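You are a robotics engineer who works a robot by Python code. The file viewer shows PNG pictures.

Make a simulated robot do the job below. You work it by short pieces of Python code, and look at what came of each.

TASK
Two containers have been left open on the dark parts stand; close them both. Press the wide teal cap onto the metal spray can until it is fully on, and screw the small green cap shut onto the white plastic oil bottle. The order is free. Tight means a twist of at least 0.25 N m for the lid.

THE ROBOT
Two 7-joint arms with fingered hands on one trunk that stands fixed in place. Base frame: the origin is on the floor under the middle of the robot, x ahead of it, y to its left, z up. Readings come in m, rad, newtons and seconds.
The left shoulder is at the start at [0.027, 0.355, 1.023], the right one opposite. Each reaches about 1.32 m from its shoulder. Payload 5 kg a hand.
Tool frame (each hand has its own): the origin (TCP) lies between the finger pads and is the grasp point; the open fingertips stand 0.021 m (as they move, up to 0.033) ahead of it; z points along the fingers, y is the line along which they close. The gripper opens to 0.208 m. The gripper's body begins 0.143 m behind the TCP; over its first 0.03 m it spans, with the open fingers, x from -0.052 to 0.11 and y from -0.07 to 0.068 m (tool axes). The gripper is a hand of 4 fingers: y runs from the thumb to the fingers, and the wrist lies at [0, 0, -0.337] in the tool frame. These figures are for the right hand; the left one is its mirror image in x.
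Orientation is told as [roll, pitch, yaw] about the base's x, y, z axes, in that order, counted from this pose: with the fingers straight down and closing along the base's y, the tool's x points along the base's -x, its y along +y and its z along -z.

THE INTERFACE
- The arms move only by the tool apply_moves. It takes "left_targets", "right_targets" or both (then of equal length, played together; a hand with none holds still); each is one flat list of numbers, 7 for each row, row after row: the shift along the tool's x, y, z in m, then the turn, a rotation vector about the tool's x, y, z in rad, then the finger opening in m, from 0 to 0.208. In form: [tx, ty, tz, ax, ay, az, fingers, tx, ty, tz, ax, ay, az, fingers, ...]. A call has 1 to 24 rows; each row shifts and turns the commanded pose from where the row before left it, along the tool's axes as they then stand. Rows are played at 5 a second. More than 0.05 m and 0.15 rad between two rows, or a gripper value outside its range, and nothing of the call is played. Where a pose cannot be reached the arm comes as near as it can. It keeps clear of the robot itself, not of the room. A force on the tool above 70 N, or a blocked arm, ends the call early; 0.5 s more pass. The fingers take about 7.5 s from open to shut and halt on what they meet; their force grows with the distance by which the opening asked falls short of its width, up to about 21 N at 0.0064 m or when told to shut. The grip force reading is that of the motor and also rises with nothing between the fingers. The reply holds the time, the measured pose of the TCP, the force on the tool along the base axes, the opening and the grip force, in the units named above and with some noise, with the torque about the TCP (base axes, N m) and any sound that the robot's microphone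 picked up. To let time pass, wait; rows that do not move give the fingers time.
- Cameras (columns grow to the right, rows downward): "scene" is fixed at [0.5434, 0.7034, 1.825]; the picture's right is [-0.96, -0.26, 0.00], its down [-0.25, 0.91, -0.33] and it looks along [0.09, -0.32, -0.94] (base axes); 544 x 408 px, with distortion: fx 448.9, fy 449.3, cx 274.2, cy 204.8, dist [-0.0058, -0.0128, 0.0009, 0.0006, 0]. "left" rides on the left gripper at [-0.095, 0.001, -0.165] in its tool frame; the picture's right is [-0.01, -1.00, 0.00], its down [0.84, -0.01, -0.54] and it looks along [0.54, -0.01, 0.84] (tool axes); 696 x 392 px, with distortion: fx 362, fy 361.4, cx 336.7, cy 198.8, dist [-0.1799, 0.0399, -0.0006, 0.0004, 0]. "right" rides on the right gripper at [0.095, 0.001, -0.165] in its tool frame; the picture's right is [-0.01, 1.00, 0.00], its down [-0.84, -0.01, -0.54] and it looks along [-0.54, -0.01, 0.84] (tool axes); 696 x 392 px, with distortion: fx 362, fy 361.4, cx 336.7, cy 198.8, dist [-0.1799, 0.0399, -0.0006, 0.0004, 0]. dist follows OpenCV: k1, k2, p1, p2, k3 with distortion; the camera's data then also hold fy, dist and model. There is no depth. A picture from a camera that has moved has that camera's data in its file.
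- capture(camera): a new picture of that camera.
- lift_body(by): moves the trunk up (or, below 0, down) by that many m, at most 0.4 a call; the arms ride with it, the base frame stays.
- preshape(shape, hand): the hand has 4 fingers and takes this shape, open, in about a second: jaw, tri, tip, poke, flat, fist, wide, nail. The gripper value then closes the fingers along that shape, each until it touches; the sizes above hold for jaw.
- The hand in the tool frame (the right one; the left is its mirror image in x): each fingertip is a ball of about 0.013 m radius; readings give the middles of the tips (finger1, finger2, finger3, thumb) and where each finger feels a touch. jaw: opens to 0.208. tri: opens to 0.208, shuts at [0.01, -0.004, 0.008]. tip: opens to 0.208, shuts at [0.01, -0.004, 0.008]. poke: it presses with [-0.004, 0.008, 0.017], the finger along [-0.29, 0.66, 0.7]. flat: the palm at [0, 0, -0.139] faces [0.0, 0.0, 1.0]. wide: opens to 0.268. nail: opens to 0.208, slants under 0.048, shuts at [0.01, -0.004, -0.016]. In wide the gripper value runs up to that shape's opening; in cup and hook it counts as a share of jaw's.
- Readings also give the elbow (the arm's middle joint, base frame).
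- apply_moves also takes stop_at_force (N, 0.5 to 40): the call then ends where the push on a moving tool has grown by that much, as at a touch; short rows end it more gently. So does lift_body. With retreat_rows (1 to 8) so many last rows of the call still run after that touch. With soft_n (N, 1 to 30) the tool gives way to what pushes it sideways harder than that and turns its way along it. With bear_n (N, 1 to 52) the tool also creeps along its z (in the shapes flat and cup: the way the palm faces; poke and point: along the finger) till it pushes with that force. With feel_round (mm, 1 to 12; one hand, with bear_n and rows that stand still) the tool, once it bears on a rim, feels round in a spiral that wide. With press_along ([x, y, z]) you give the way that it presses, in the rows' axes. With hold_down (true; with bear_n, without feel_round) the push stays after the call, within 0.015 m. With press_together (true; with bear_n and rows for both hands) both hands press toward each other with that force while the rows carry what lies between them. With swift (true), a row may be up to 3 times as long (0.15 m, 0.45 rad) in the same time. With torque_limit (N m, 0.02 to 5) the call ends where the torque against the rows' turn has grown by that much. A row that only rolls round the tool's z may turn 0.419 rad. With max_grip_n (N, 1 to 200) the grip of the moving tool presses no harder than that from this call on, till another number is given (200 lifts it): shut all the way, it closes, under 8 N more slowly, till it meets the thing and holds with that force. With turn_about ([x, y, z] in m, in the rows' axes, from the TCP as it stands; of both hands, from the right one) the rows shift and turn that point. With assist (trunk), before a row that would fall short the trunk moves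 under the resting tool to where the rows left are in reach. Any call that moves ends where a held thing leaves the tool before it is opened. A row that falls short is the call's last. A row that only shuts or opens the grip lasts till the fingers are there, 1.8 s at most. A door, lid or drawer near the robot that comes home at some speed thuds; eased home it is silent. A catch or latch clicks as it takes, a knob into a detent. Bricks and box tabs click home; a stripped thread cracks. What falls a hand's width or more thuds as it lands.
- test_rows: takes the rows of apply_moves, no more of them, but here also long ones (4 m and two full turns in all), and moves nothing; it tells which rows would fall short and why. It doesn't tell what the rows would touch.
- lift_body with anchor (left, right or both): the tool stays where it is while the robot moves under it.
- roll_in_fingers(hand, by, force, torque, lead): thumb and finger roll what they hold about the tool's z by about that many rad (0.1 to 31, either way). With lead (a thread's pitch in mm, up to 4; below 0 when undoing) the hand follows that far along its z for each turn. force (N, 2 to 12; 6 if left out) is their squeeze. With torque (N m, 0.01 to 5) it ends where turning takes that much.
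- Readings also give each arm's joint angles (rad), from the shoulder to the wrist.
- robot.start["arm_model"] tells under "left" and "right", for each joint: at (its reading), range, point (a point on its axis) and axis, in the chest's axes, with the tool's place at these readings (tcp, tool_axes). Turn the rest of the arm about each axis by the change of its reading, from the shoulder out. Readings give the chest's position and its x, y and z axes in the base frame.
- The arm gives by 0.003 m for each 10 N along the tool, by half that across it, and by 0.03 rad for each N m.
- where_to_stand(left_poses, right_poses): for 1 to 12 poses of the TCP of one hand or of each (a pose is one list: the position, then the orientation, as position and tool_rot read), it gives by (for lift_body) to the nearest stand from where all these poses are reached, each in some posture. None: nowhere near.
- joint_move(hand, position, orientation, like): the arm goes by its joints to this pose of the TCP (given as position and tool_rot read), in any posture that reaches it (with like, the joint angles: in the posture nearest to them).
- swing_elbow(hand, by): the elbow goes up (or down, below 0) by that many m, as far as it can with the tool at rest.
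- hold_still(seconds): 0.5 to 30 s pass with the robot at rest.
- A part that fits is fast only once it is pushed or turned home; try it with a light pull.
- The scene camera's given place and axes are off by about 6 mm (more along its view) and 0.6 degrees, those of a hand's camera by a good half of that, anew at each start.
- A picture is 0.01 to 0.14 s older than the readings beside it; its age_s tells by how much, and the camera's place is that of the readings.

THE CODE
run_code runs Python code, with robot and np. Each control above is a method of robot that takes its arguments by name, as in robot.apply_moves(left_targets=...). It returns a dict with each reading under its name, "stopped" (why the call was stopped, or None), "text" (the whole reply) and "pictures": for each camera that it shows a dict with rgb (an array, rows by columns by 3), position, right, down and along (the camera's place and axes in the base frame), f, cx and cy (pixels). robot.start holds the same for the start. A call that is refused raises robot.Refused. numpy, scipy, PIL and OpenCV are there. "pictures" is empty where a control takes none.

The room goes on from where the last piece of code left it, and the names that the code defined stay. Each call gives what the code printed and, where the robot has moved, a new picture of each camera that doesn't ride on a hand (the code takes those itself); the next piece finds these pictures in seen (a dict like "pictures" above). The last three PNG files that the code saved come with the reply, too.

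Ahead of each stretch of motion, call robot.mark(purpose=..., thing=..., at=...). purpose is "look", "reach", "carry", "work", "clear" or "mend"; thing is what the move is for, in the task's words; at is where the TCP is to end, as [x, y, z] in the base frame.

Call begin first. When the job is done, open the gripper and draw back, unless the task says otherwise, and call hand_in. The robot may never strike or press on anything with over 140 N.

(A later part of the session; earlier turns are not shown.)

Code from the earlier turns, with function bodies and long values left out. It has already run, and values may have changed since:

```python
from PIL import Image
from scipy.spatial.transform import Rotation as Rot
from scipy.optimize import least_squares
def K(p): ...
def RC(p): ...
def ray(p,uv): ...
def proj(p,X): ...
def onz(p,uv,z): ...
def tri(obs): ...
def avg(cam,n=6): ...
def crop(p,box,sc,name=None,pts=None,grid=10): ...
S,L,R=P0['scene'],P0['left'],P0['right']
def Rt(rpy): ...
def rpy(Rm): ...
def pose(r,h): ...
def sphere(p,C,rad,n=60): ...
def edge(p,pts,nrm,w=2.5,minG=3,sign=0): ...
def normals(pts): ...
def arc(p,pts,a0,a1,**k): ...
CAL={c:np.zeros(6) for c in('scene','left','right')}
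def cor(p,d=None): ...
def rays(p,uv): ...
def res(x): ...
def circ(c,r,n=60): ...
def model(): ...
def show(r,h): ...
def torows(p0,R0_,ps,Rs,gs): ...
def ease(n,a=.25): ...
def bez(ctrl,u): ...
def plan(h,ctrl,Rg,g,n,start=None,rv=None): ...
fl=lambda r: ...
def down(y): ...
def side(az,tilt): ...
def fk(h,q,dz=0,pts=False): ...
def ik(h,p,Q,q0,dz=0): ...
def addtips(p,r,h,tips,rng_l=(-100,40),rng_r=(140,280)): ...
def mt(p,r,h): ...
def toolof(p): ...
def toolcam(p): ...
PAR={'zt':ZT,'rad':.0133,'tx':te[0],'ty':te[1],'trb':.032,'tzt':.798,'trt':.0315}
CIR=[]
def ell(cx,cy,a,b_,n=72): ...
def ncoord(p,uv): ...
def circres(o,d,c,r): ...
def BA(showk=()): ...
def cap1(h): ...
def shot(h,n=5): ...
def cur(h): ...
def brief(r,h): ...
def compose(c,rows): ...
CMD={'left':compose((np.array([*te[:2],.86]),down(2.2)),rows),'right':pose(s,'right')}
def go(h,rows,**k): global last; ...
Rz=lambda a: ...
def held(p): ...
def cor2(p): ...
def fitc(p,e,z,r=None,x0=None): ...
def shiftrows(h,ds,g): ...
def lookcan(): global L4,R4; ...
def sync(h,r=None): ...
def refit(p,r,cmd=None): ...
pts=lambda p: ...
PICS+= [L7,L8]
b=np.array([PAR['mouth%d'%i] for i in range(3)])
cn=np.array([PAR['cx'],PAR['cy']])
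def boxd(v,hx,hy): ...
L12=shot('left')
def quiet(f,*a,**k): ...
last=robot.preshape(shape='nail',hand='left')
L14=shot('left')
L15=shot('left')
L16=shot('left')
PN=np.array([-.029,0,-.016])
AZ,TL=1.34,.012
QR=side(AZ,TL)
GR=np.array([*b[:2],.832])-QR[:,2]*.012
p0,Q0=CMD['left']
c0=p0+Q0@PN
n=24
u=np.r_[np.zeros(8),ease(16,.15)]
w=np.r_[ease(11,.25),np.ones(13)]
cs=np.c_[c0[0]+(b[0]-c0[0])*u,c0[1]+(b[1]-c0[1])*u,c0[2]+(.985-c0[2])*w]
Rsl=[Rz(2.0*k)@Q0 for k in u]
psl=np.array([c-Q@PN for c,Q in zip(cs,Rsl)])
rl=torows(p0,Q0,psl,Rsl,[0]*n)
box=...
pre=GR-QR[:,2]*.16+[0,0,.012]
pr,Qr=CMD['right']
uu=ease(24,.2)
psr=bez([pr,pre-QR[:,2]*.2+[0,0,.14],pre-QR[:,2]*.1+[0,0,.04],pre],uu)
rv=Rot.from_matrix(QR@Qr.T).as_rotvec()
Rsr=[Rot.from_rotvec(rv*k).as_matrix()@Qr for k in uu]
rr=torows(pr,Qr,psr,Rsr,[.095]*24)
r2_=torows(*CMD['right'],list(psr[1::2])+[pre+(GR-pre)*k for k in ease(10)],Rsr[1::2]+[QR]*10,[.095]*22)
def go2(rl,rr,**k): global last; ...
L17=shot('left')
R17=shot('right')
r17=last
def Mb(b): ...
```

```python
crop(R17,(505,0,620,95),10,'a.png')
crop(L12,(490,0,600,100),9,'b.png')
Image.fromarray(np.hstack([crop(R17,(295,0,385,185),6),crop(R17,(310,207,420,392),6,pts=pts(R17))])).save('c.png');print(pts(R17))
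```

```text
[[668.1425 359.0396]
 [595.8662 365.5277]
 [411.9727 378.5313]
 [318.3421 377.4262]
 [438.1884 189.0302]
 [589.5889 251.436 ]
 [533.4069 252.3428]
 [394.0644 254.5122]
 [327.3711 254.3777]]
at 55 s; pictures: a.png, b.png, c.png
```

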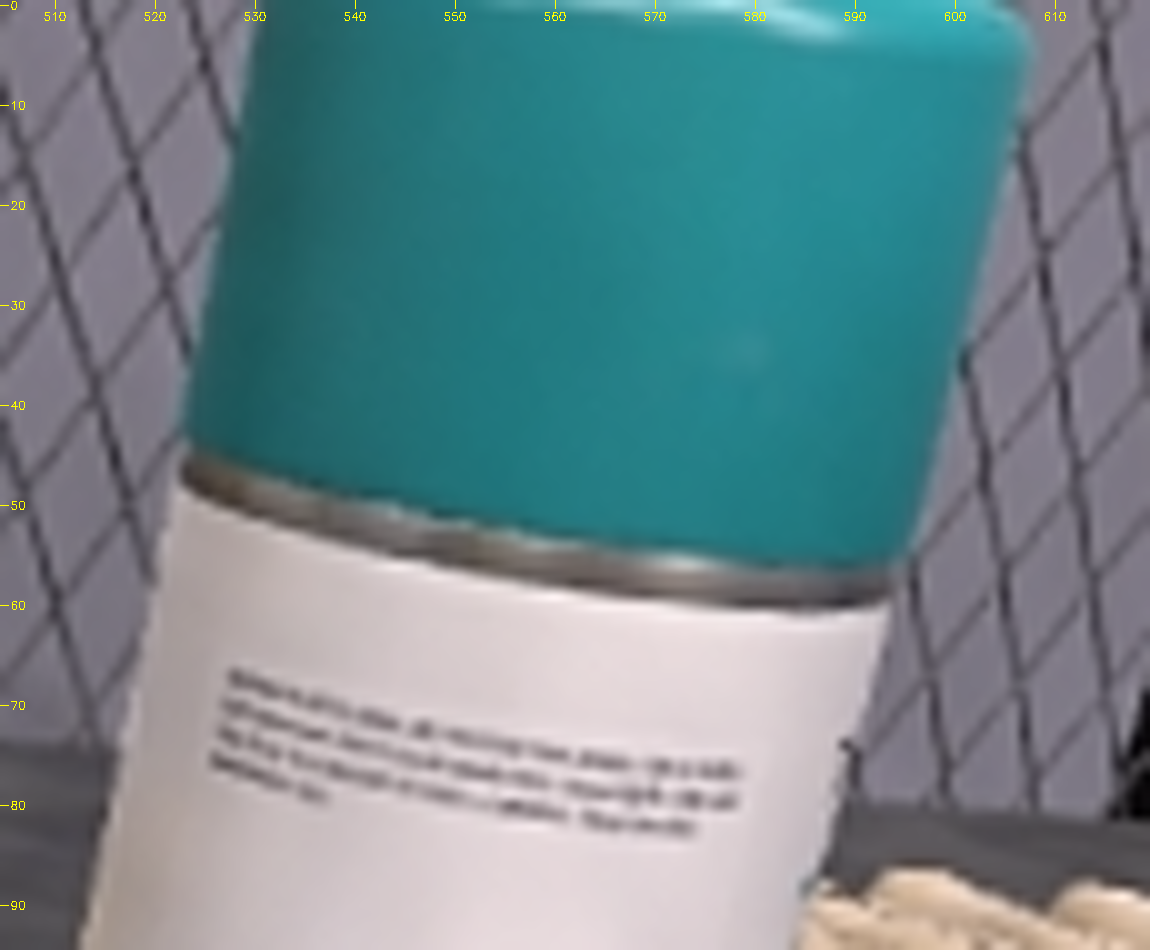

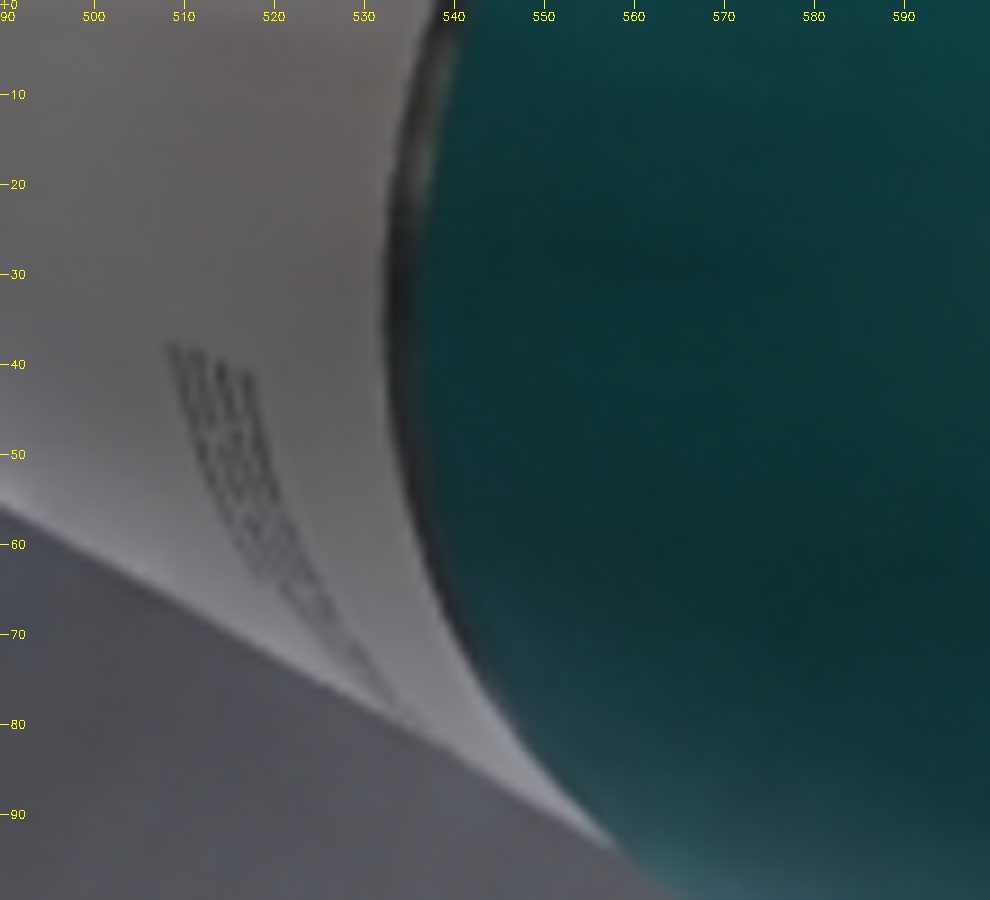

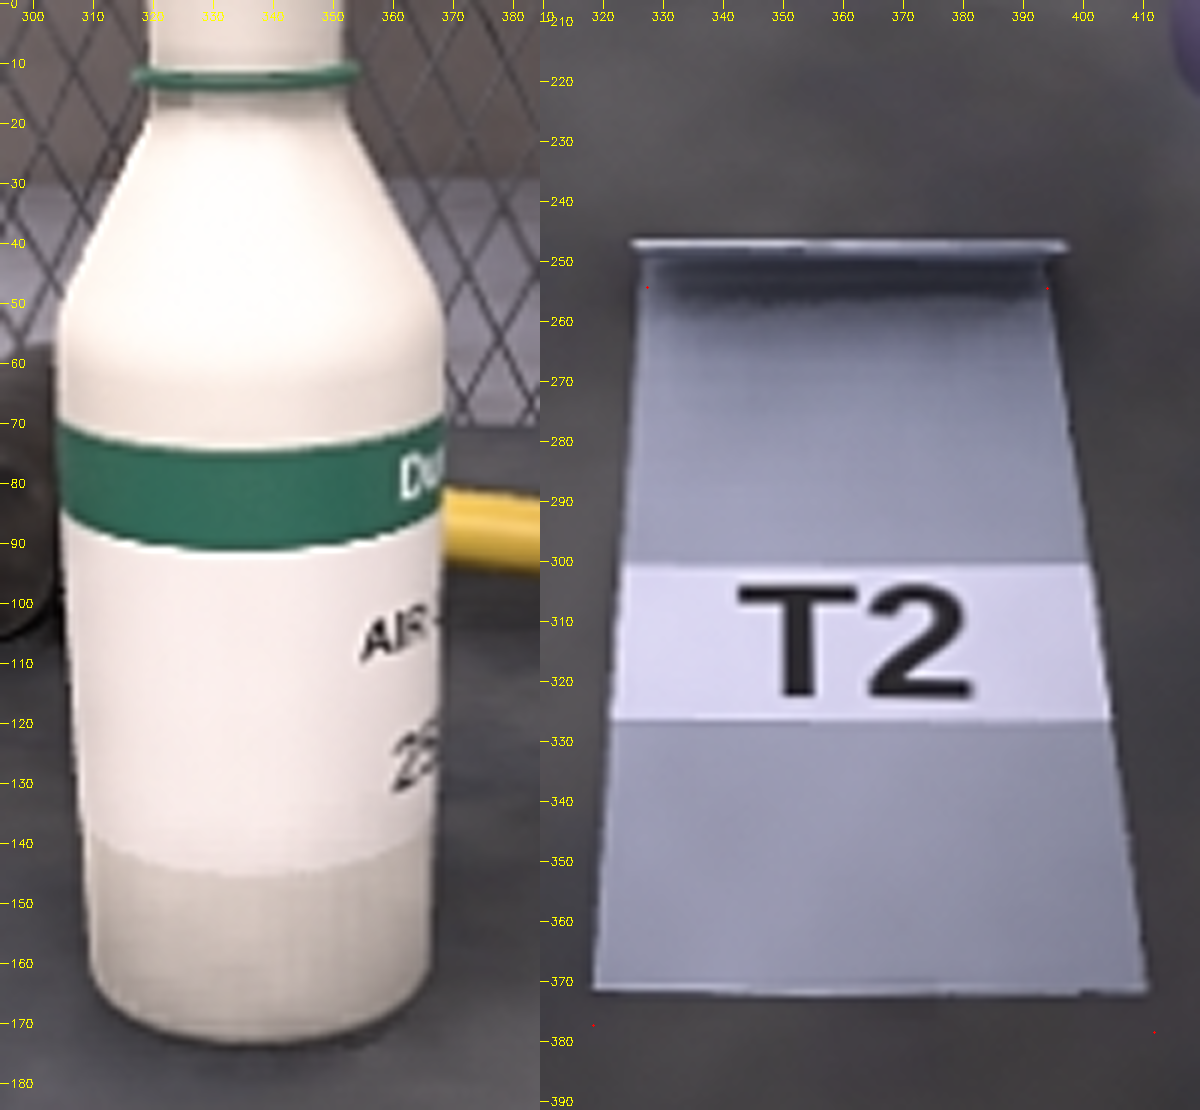

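```python
GR2=GR-QR[:,1]*.001+QR[:,2]*.001+[0,0,.002]
ok=False
for extra in(0,.001,.002,.004):
    rr,_,_=plan('right',[GR2-QR[:,2]*(.08),GR2-QR[:,2]*extra],QR,np.r_[[.09]*7,.087,.083,.08],10,start=CMD['right'])
    p0,Q0=CMD['left'];c0=p0+Q0@PN;u=ease(10)
    Rsl=[Rz(.88*k)@Q0 for k in u];psl=np.array([c0+[0,0,-.008*k]-Q@PN for Q,k in zip(Rsl,u)]);rl=torows(p0,Q0,psl,Rsl,[0]*10)
    tx=robot.test_rows(left_targets=fl(rl),right_targets=fl(rr))['text'];print(extra,tx)
    if tx.startswith('every'):ok=True;break
if ok:
    robot.mark(purpose='reach',thing='white plastic oil bottle',at=fl(GR2))
    go2(rl,rr)
    L18=shot('left');R18=shot('right');r18=last;refit(L18,r18);refit(R18,r18)
    crop(L18,(0,0,696,392),2,'a.png',proj(cor(L18),Mb(b)),grid=50);crop(R18,(0,0,696,392),2,'b.png',proj(cor(R18),Mb(b)),grid=50);
```

```text
max step 0.0213 0.0
0 every row is in reach
left fingertips at the last pose, as now bent (base frame): [[0.598, 0.662, 0.976], [0.618, 0.719, 0.977], [0.6, 0.731, 0.977], [0.554, 0.693, 0.977]]
right fingertips at the last pose, as now bent (base frame): [[0.634, 0.661, 0.862], [0.633, 0.66, 0.804], [0.517, 0.688, 0.803], [0.516, 0.69, 0.861]]
time_s: 58.0
left_position: [0.5928, 0.7024, 0.9602]
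left_tool_rot: [0.002, 0.002, -2.191]
left_contact_force: [0.5, -0.1, 0.2]
left_ft_torque: [0.03, -0.02, -0.01]
left_opening: 0.014
left_grip_force: 4.8
left_shape: nail
left_fingertips: [[-0.0294, 0.0279, -0.0153], [0.0291, 0.0107, -0.0159], [0.0289, -0.0108, -0.0152], [-0.029, -0.0274, -0.015]]
left_touch: [[-0.0293, 0.0171, -0.015], -, -, [-0.0295, -0.0171, -0.0149]]
left_joint angles: [-0.25, 2.079, 0.394, 1.66, -1.08, 1.599, 2.787]
left_elbow: [0.1283, 0.7938, 1.2643]
right_position: [0.572, 0.6637, 0.8327]
right_tool_rot: [0.059, 1.556, -1.741]
right_contact_force: [0.2, 0.2, 0.3]
right_ft_torque: [-0.03, -0.01, 0.0]
right_opening: 0.0801
right_grip_force: 0.1
right_shape: jaw
right_fingertips: [[0.0295, 0.053, 0.0097], [-0.0289, 0.0533, 0.0087], [-0.0289, -0.053, 0.0082], [0.0293, -0.0527, 0.0077]]
right_joint angles: [1.091, -0.384, -1.435, 1.178, 0.077, -0.197, 2.496]
right_elbow: [0.4285, -0.129, 0.8066]
left joints allow a turn about the tool's z of: [5.76, -0.524]
right joints allow a turn about the tool's z of: [0.0, 0.0]
trunk travel left (down, up): [-0.403, 0.218]
chest position: [0.0058, 0.0018, 1.0257]
chest axes: [[0.9997, 0.0, -0.0251], [0.0, 1.0, 0.0001], [0.0251, -0.0001, 0.9997]]
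left cam-tool [0.5928 0.7007 0.9592] cmd [0.5926 0.702  0.961 ] rot err [ 0.0013 -0.0034 -0.0008]
right cam-tool [0.5717 0.6639 0.8328] cmd [0.5723 0.668  0.8341] rot err [-0.0017  0.0008  0.0005]
at 58 s; pictures: scene, a.png, b.png
```

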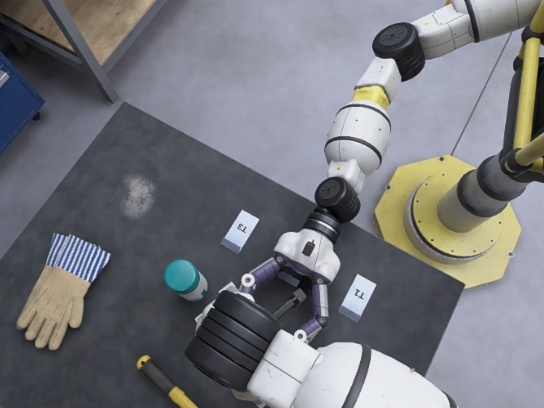

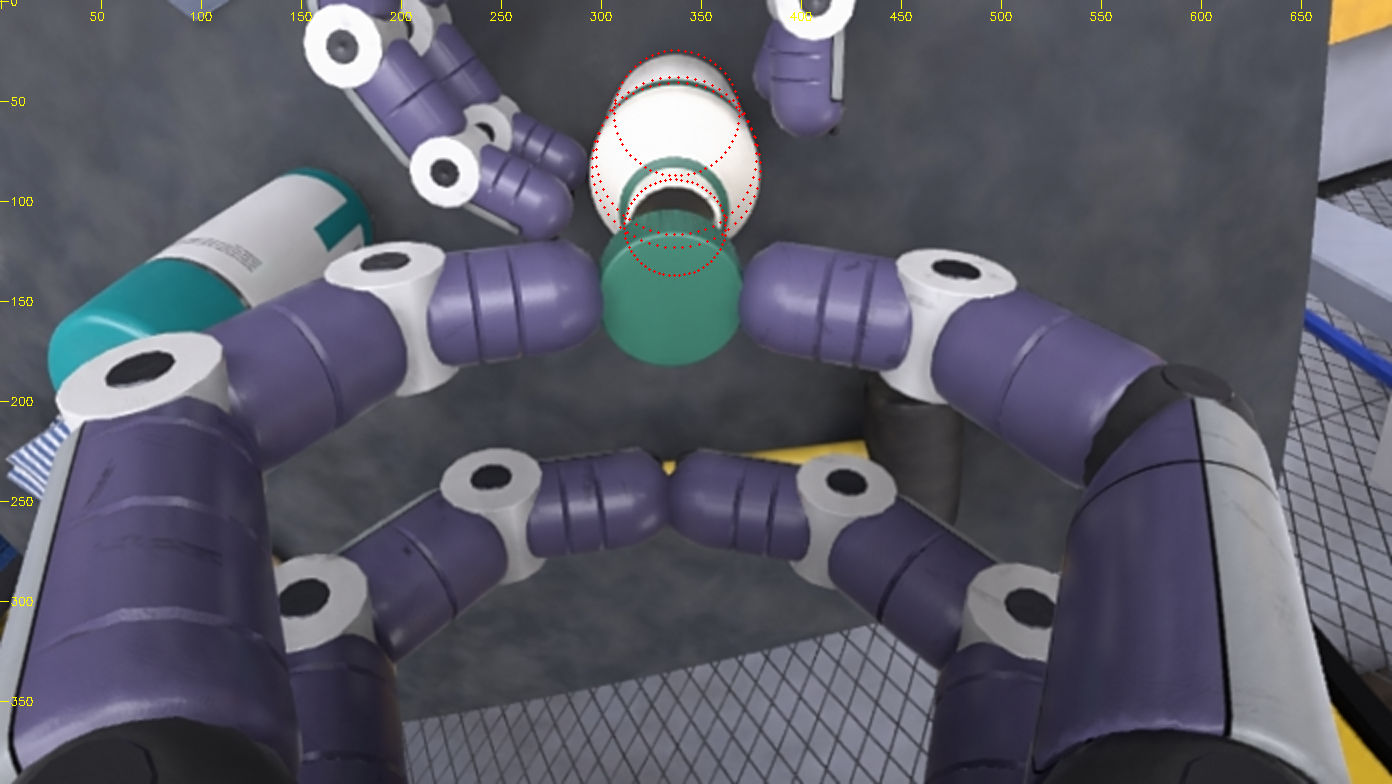

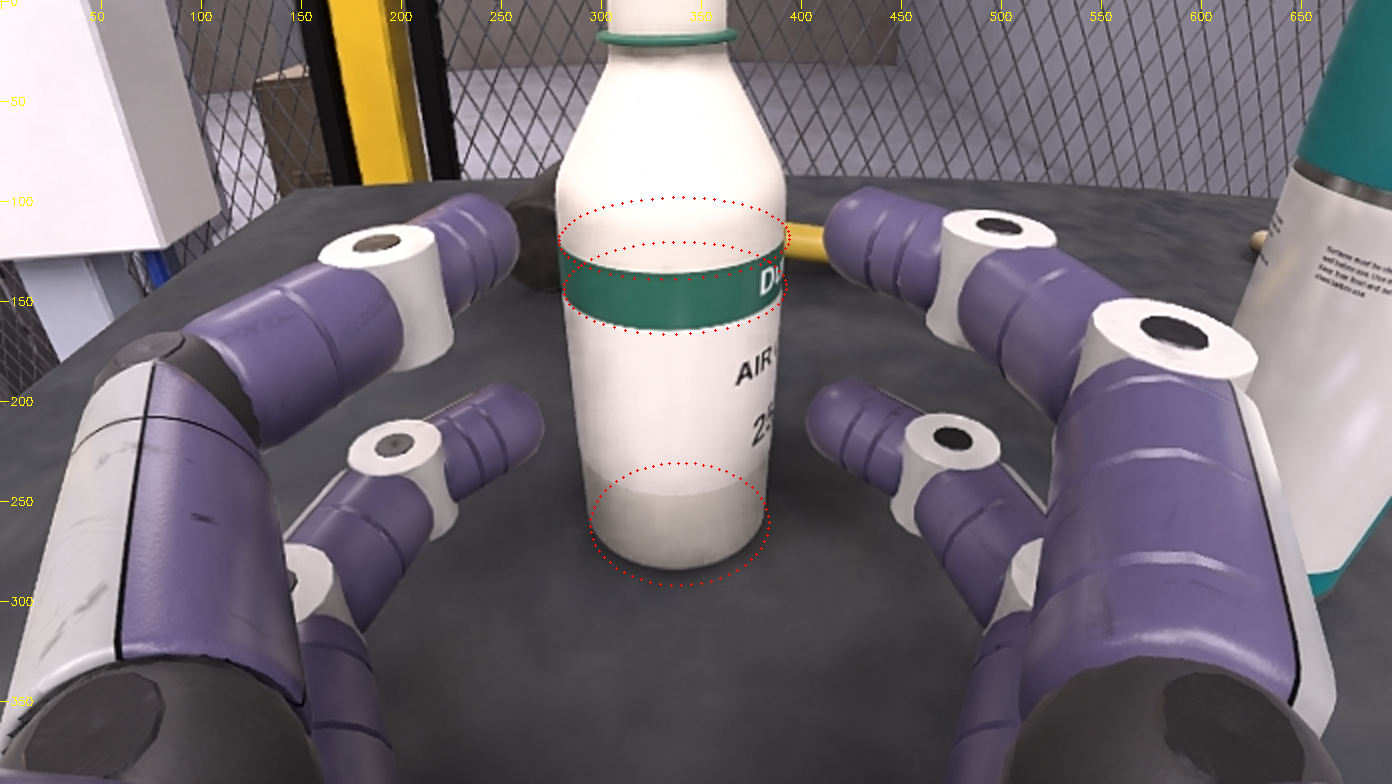

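```python
rows=np.array([[0,0,.002,0,0,0,.075],[0,0,.001,0,0,0,.07],[0]*7,[0]*7])
tx=robot.test_rows(right_targets=fl(rows))['text'];print(tx)
if not tx.startswith('every'):rows=rows[2:]
robot.mark(purpose='reach',thing='white plastic oil bottle',at=fl(GR2))
go('right',rows,max_grip_n=16);brief(last,'left')
L19=shot('left');R19=shot('right');r19=last;refit(L19,r19);refit(R19,r19)
Image.fromarray(np.hstack([crop(L18,(285,20,385,195),6),crop(L19,(285,20,385,195),6)])).save('a.png');crop(R19,(0,0,696,392),2,'b.png',grid=50);
```

```text
every row is in reach
right fingertips at the last pose, as now bent (base frame): [[0.627, 0.664, 0.861], [0.627, 0.663, 0.803], [0.524, 0.686, 0.803], [0.524, 0.687, 0.861]]
time_s: 60.0
right_position: [0.5721, 0.664, 0.8327]
right_tool_rot: [0.107, 1.558, -1.693]
right_contact_force: [-0.1, 1.2, -0.5]
right_mean force: [0.25, 0.32, 0.17]
right_ft_torque: [0.05, -0.01, 0.03]
right_opening: 0.0531
right_grip_force: 16.1
right_shape: jaw
right_fingertips: [[0.0298, 0.0396, 0.0079], [-0.0294, 0.0381, 0.0085], [-0.0289, -0.0378, 0.0079], [0.0299, -0.0379, 0.0076]]
right_touch: [[0.0306, 0.0291, 0.0113], [-0.0289, 0.0294, 0.0112], [-0.028, -0.0296, 0.0099], [0.0295, -0.0281, 0.0095]]
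right_joint angles: [1.089, -0.384, -1.433, 1.176, 0.075, -0.197, 2.496]
right_elbow: [0.4285, -0.129, 0.8066]
right joints allow a turn about the tool's z of: [0.0, 0.0]
cam-tool [0.5717 0.6642 0.8328] [ 0.0179  1.5575 -1.784 ] cmd [0.5729 0.6709 0.8341] [ 0.      1.5588 -1.8016]
time_s: 60.0
left_position: [0.5929, 0.7024, 0.9601]
left_tool_rot: [0.001, 0.001, -2.195]
left_contact_force: [-0.4, -0.7, 0.6]
left_mean force: [0.08, -0.11, 0.06]
left_ft_torque: [-0.02, -0.06, -0.02]
left_opening: 0.014
left_grip_force: 5.4
left_shape: nail
left_fingertips: [[-0.0294, 0.0279, -0.0153], [0.0291, 0.0107, -0.0159], [0.0289, -0.0108, -0.0152], [-0.029, -0.0274, -0.015]]
left_touch: [[-0.0301, 0.0163, -0.0148], -, -, [-0.029, -0.0161, -0.0142]]
left_joint angles: [-0.25, 2.079, 0.394, 1.66, -1.08, 1.599, 2.786]
left_elbow: [0.1283, 0.7938, 1.2643]
at 60 s; pictures: scene, a.png, b.png
```

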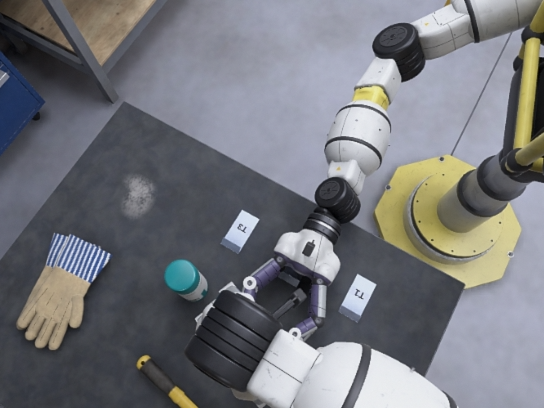

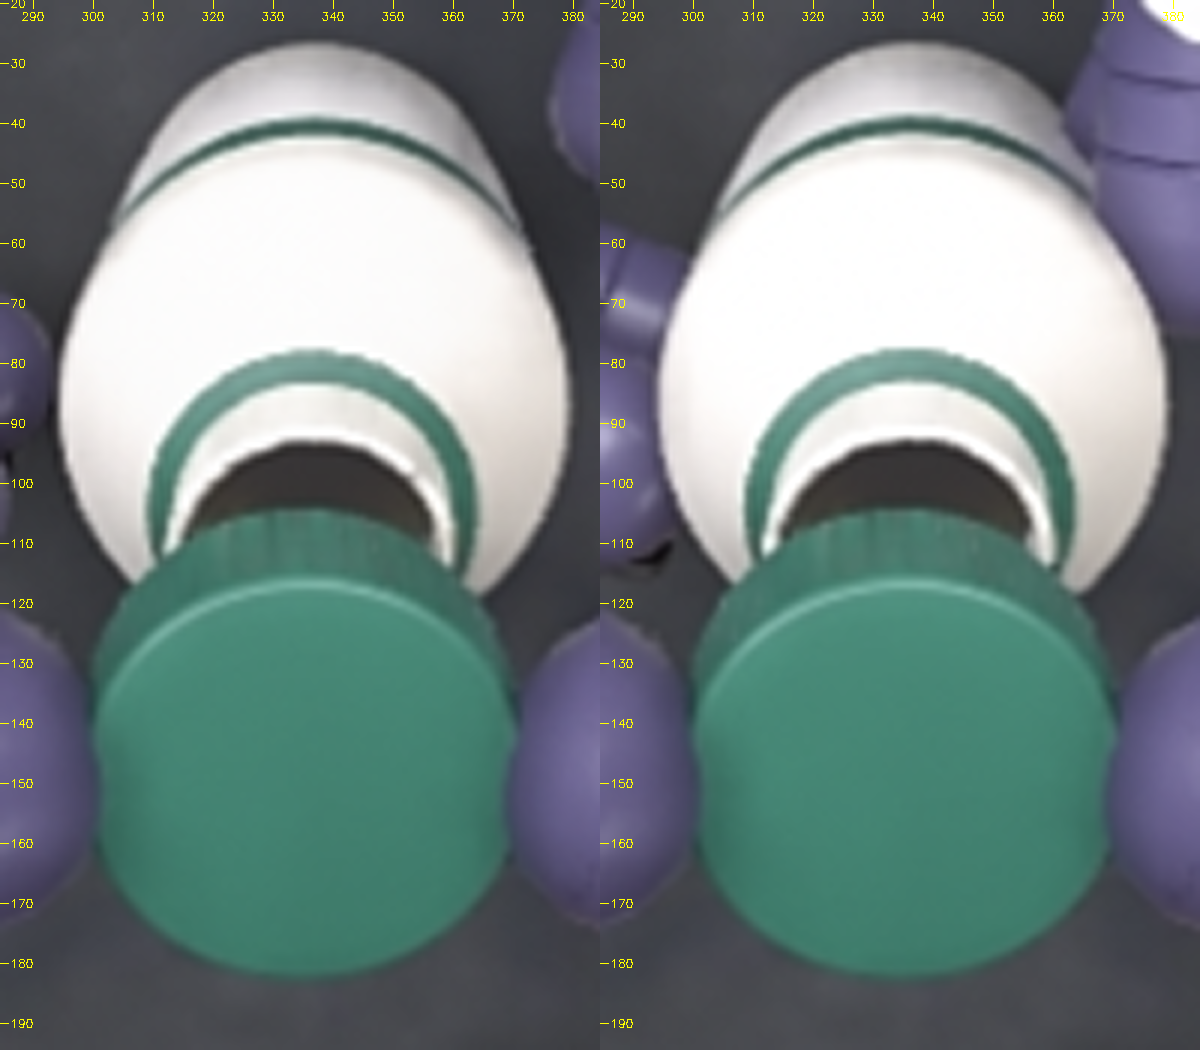

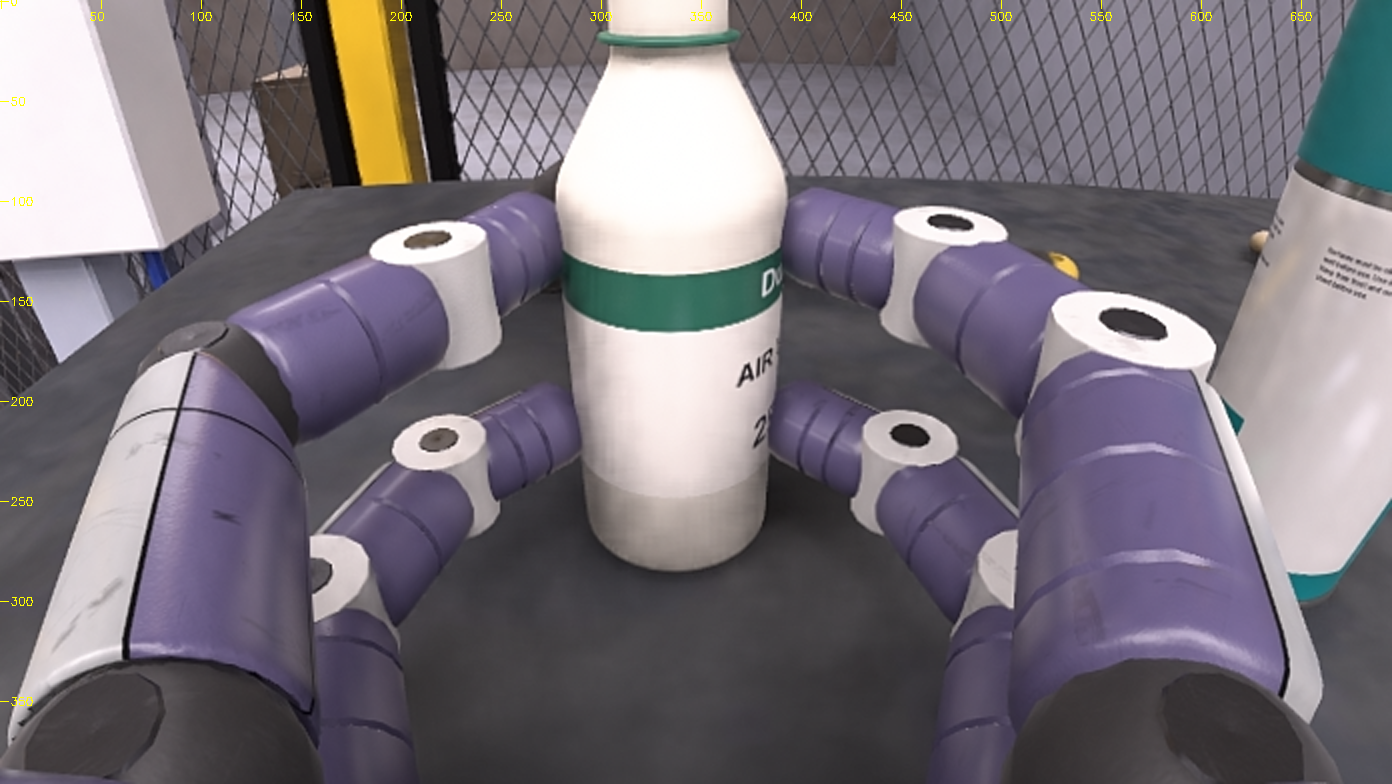

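```python
PICS+=[L17,L18,L12];PAR.update(mi=.0127,rgz=.912,rgr=.0166)
MI=('mouth0','mouth1','mouth2','mi');RG=('mouth0','mouth1','rgz','rgr')
def mouthedges(p,off=(0,1)):
    e1=arc(p,proj(cor(p),circ(b,.0127))+off,205,335,w=2.5,sign=1);e2=arc(p,proj(cor(p),circ([*b[:2],.912],.0166))+off,180,360,w=2.2,sign=1);return e1,e2
for p in(L17,L18):
    e1,e2=mouthedges(p);CIR+=[(p,e1,MI),(p,e2,RG)]
CIR.append((L,arc(L,proj(cor(L),circ(b,.0127)),0,360,w=1.5,sign=1),MI))
CIR.append((S,arc(S,proj(cor(S),circ(b,.0127,30)),0,360,w=1.5,sign=1),MI))
CIR.append((L12,arc(L12,proj(cor(L12),circ(b,.0127)),-25,65,w=4,sign=1),MI));e12=CIR[-1][1]
quiet(BA);b=np.array([PAR['mouth%d'%i] for i in range(3)]);print(b,[PAR[k] for k in('mi','mr','rgz','rgr','zt','gcap2')],CAL['left'])
q=cor(L19);e1,e2=mouthedges(L19,(0,0));m1=fitc(q,e1,b[2],PAR['mi'],b[:2]);m2=fitc(q,e2,PAR['rgz'],PAR['rgr'],b[:2]);print(m1,m2)
T=toolof(L19);print('tool',T[0],rpy(T[1]))
def capedges(p):
    E=ell(335,149.5,36.3,33.3);return np.vstack([arc(p,E,25,155,w=2.5),arc(p,E,215,325,w=2.5,sign=-1)]),arc(p,ell(335,136,34,32),230,310,w=2.5)
for p in(L14,L15,L16,L19):
    et,eb=capedges(p);qq=cor(toolcam(p));d=rays(qq,et);db=rays(qq,eb);o=qq['position']
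    so=least_squares(lambda x:circres(o,d,x,.0165)*362,[-.029,0,-.018],x_scale=.001,loss='soft_l1',f_scale=.3);x=so.x
    s2=least_squares(lambda y:circres(o,db,np.r_[y,x[2]+.0147],.0168)*362,[-.029,0],x_scale=.001,loss='soft_l1',f_scale=.3);print(x,s2.x,np.std(so.fun).round(2))
CAPB=np.r_[(x[:2]+s2.x)/2,x[2]+.0147];cw=T[0]+T[1]@CAPB;print('cap bottom world',cw)
Image.fromarray(np.hstack([crop(L19,(285,65,385,195),7,pts=np.vstack([e1,e2,et,eb])),crop(L12,(0,0,90,130),7,pts=e12)])).save('a.png')
```

```text
[0.5759 0.6784 0.9274] [np.float64(0.012300313451273552), np.float64(0.014359273020945792), np.float64(0.9116194688685679), np.float64(0.01673488494186842), np.float64(0.7590918909647578), np.float64(0.7737745745558323)] [ 0.0016 -0.0026 -0.002  -0.0015 -0.0037 -0.0021]
(array([0.576 , 0.678 , 0.0123]), 0.21) (array([0.5761, 0.678 , 0.0167]), 0.14)
tool [0.5934 0.7018 0.9595] [ 0.0011  0.0022 -2.1938]
[-0.0286 -0.0003 -0.0164] [-0.0288 -0.0002] 0.24
[-0.0287  0.0003 -0.0171] [-0.029   0.0005] 0.25
[-0.0285  0.0003 -0.0168] [-0.029   0.0004] 0.27
[-0.029  -0.0001 -0.0165] [-0.0291  0.0003] 0.22
cap bottom world [0.5765 0.6782 0.9613]
at 60 s; pictures: a.png
```

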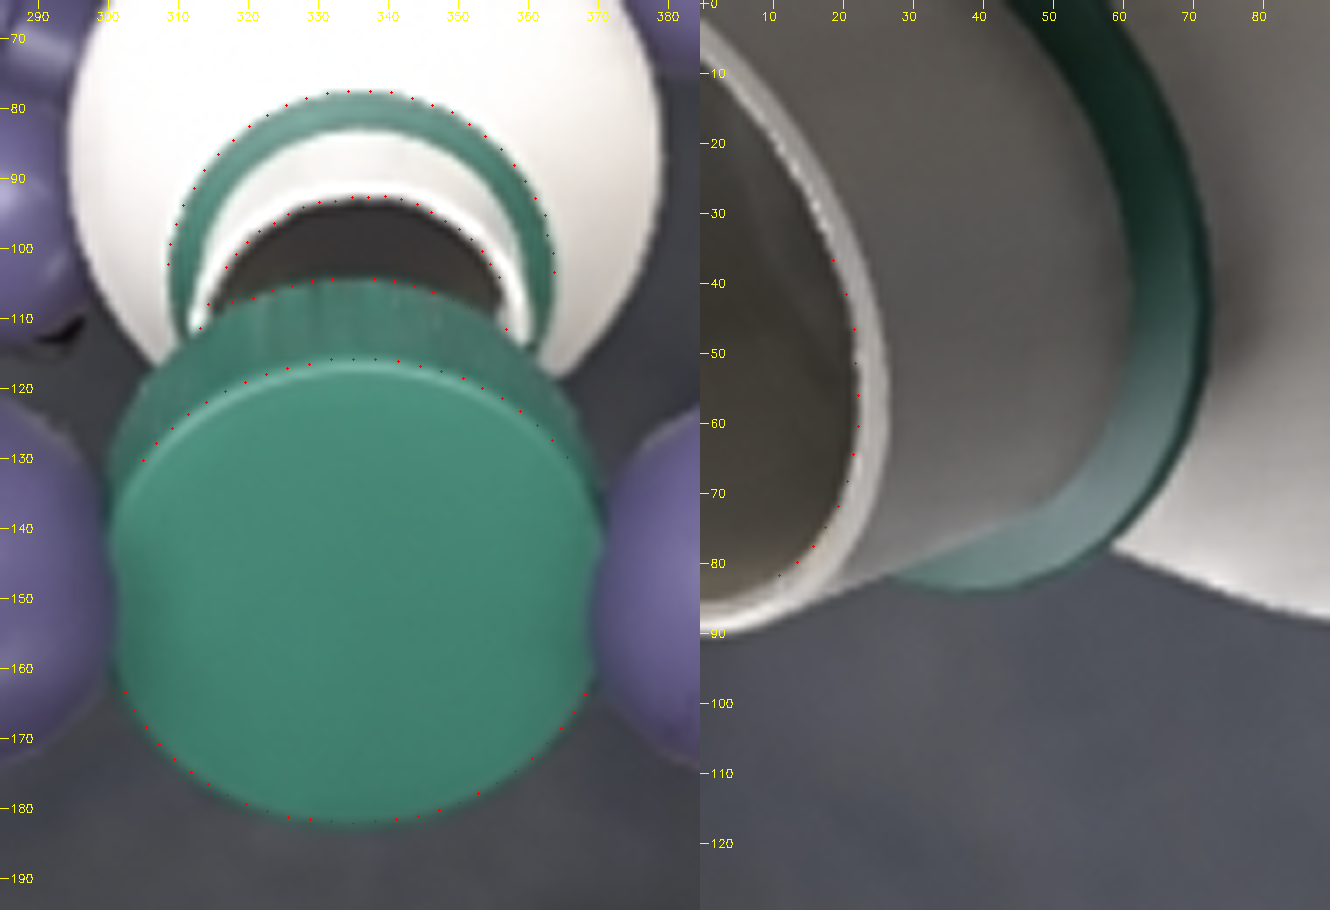

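```python
robot.mark(purpose='carry',thing='small green cap',at=[.5925,.7017,.917])
go('left',shiftrows('left',[[-.0002,-.0001,-.005],[-.0002,-.0001,-.009],[0,0,-.009],[0,0,-.005],[0,0,-.0025],[0,0,0]],0))
def rel(p):
    qq=cor(toolcam(p));o=qq['position'];et,eb=capedges(p);d=rays(qq,et);db=rays(qq,eb)
    x=least_squares(lambda x:circres(o,d,x,.0165)*362,[-.029,0,-.018],x_scale=.001,loss='soft_l1',f_scale=.3).x
    y=least_squares(lambda y:circres(o,db,np.r_[y,x[2]+.0147],.0168)*362,[-.029,0],x_scale=.001,loss='soft_l1',f_scale=.3).x
    return x,y
L20=shot('left');r20=last;refit(L20,r20);T=toolof(L20)
e2=arc(L20,proj(cor(L20),circ([*b[:2],PAR['rgz']],PAR['rgr'])),205,335,w=2.5,sign=1);m2=fitc(cor(L20),e2,PAR['rgz'],PAR['rgr'],b[:2])
x,y=rel(L20);print(x,y,m2,'cap',T[0]+T[1]@np.r_[(x[:2]+y)/2,x[2]+.0147])
crop(L20,(275,55,395,195),7,'a.png',e2);
```

```text
time_s: 61.5
left_position: [0.5912, 0.7011, 0.9301]
left_tool_rot: [0.001, 0.001, -2.195]
left_contact_force: [0.1, -0.5, 0.2]
left_ft_torque: [0.06, -0.02, -0.01]
left_opening: 0.0142
left_grip_force: 4.9
left_shape: nail
left_fingertips: [[-0.029, 0.0278, -0.0146], [0.0291, 0.0107, -0.0159], [0.0289, -0.0108, -0.0152], [-0.0286, -0.0265, -0.0168]]
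left_touch: [[-0.0299, 0.0167, -0.0151], -, -, [-0.0289, -0.0155, -0.0167]]
left_joint angles: [-0.265, 2.051, 0.384, 1.695, -1.112, 1.567, 2.803]
left_elbow: [0.1304, 0.8024, 1.2516]
left joints allow a turn about the tool's z of: [5.76, -0.524]
cam-tool [0.591  0.7007 0.9311] [ 0.0021  0.0038 -2.193 ] cmd [0.5922 0.7018 0.9305] [ 0.      0.     -2.1902]
[-0.0292  0.0002 -0.0176] [-0.0292  0.0001] (array([0.5753, 0.6776, 0.0167]), 0.14) cap [0.5748 0.6773 0.9333]
at 62 s; pictures: scene, a.png
```

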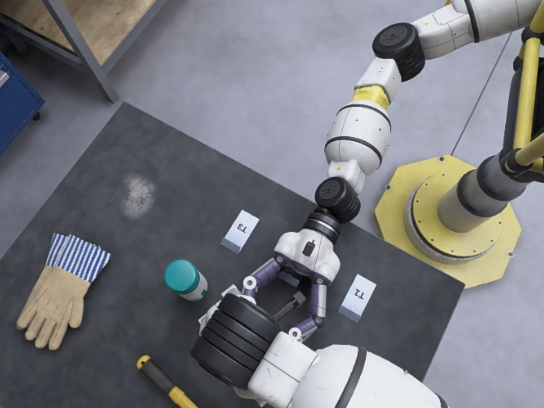

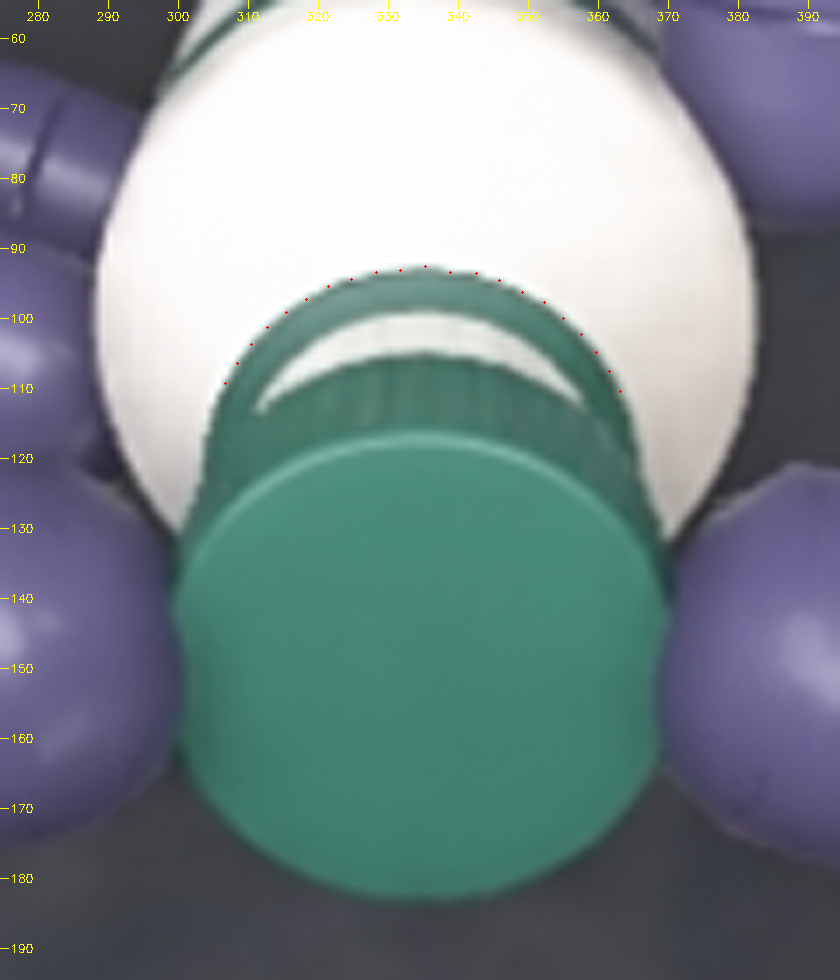

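```python
go('left',shiftrows('left',[[.0004,.0003,-.002],[0,0,-.002]]+[[0,0,-.0015]]*10,0),stop_at_force=3);sync('left')
def lookb():
    global LB,RB
    LB=shot('left');RB=shot('right');refit(LB,last)
    crop(LB,(265,65,405,205),6,'a.png');crop(RB,(260,0,420,195),6,'b.png')
    print('right F',last['right_contact_force'],last.get('right_mean force'),'T',last['right_ft_torque'],last['right_grip_force'])
lookb();print(rel(LB))
```

```text
time_s: 64.5
left_position: [0.5927, 0.7017, 0.9166]
left_tool_rot: [0.001, 0.001, -2.195]
left_contact_force: [0.6, 1.0, 1.6]
left_ft_torque: [-0.02, 0.06, 0.04]
left_opening: 0.0149
left_grip_force: 4.6
left_shape: nail
left_fingertips: [[-0.0288, 0.0273, -0.0158], [0.0291, 0.0107, -0.0159], [0.0289, -0.0108, -0.0152], [-0.0286, -0.0265, -0.0168]]
left_touch: [[-0.03, 0.0167, -0.0165], -, -, [-0.0286, -0.0157, -0.017]]
left_joint angles: [-0.272, 2.042, 0.37, 1.707, -1.121, 1.546, 2.806]
left_elbow: [0.1323, 0.8043, 1.2476]
left joints allow a turn about the tool's z of: [5.76, -0.524]
stopped in row 12 (left hand): the force on the tool changed by as much as was asked; the commanded pose now lies on the row's line, as far along as the tool got
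cam-tool [0.5912 0.7015 0.9167] [ 0.0033  0.0023 -2.1931] cmd [0.5926 0.7021 0.9115] [ 0.      0.     -2.1902]
sync [-0.0006 -0.0004  0.0033] [0.592  0.7017 0.9148]
right F [0.4, 0.3, 0.2] None T [0.02, -0.03, -0.03] 15.7
(array([-0.029 ,  0.0002, -0.0179]), array([-0.0292,  0.    ]))
at 64 s; pictures: scene, a.png, b.png
```

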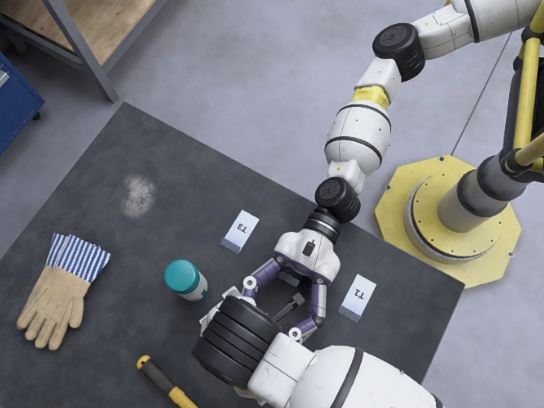

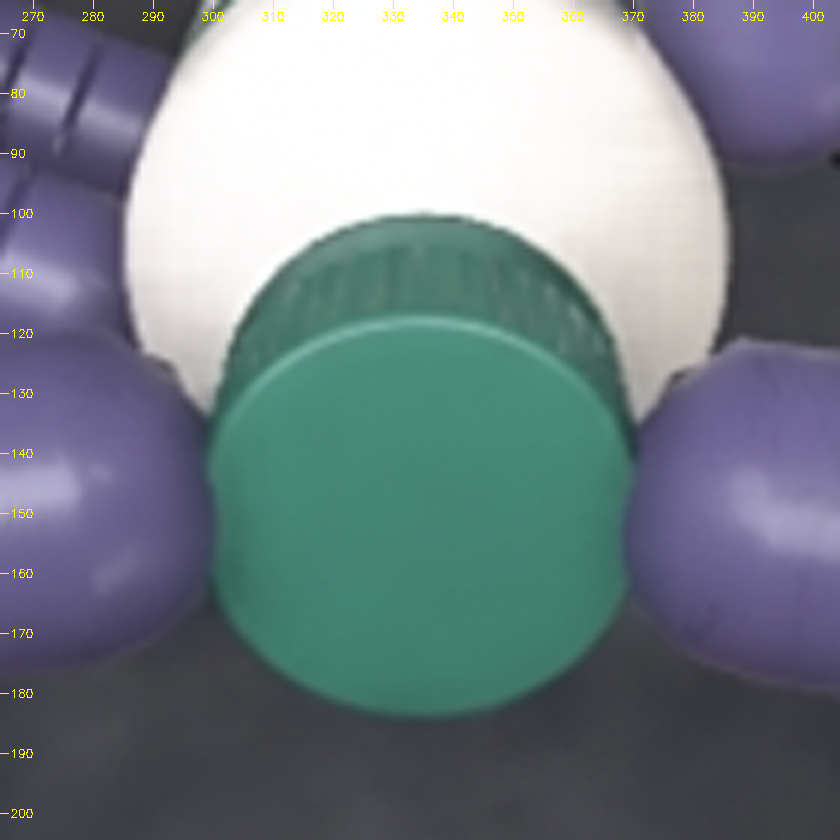

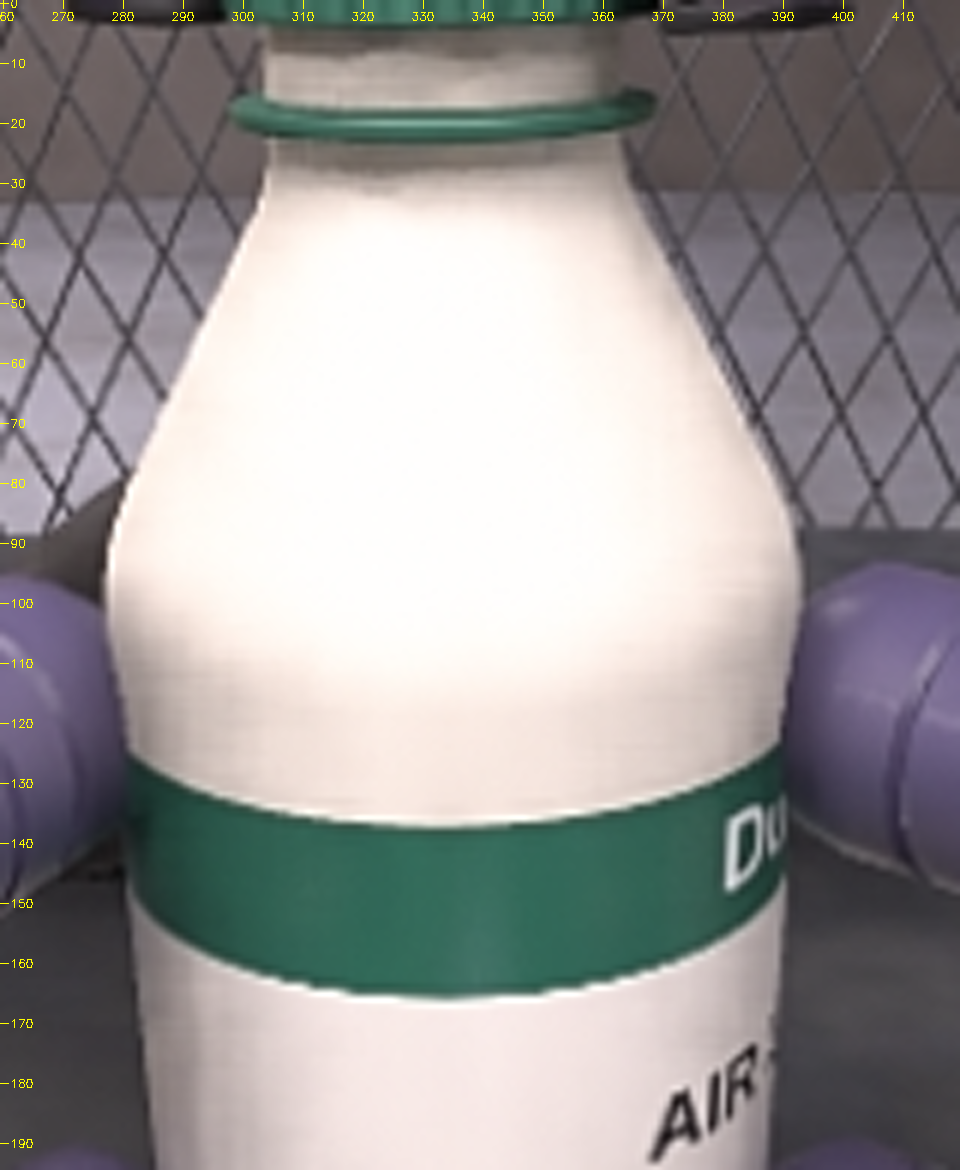

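```python
RB0=RB
robot.mark(purpose='work',thing='small green cap: screw it onto the oil bottle',at=[.576,.678,.913])
ang=np.r_[.08,.16,[.24]*21,.14];print(ang.sum())
rows=np.array([[0,0,0,0,0,a,0] for a in ang]);PV=[-.029,0.,-.016]
try:
    last=robot.apply_moves(left_targets=fl(rows),turn_about=PV,bear_n=3,torque_limit=.18,max_grip_n=10);brief(last,'left');lookb()
except robot.Refused as e:print('refused',e)
```

```text
5.42
refused row 2 steps farther than a row can; nothing moved
at 64 s; pictures: scene
```

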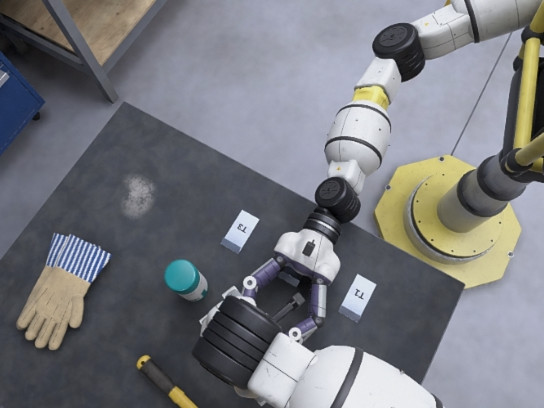

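```python
def turn(ang,**k):
    global last
    rows=np.array([[0,0,0,0,0,a,0] for a in ang]);y0=last['left_tool_rot'][2]
    last=robot.apply_moves(left_targets=fl(rows),turn_about=PV,**k);brief(last,'left');lookb()
    t,Q=pose(last,'left');print('turned',(y0-last['left_tool_rot'][2])%(2*np.pi),'pivot',t+Q@PV)
turn(np.r_[.08,[.148]*19,.08],bear_n=3,torque_limit=.18,max_grip_n=10)
```

```text
time_s: 69.1
left_position: [0.5628, 0.6519, 0.9127]
left_tool_rot: [0.003, -0.008, 1.119]
left_contact_force: [1.3, -1.5, 3.4]
left_ft_torque: [0.02, 0.03, -0.01]
left_opening: 0.0139
left_grip_force: 10.4
left_shape: nail
left_fingertips: [[-0.0294, 0.0267, -0.0157], [0.029, 0.0108, -0.0159], [0.0286, -0.01, -0.016], [-0.029, -0.0259, -0.0166]]
left_touch: [[-0.0308, 0.0171, -0.0156], -, -, [-0.029, -0.0159, -0.0158]]
left_joint angles: [-0.358, 1.925, 0.597, 1.845, -1.21, 1.66, 0.007]
left_elbow: [0.1279, 0.8236, 1.2009]
left joints allow a turn about the tool's z of: [2.967, -3.316]
right F [-0.7, 0.3, -0.2] None T [0.0, -0.02, 0.03] 16.0
turned 2.969185307179586 pivot [0.5754 0.6779 0.9289]
at 69 s; pictures: scene, a.png, b.png
```

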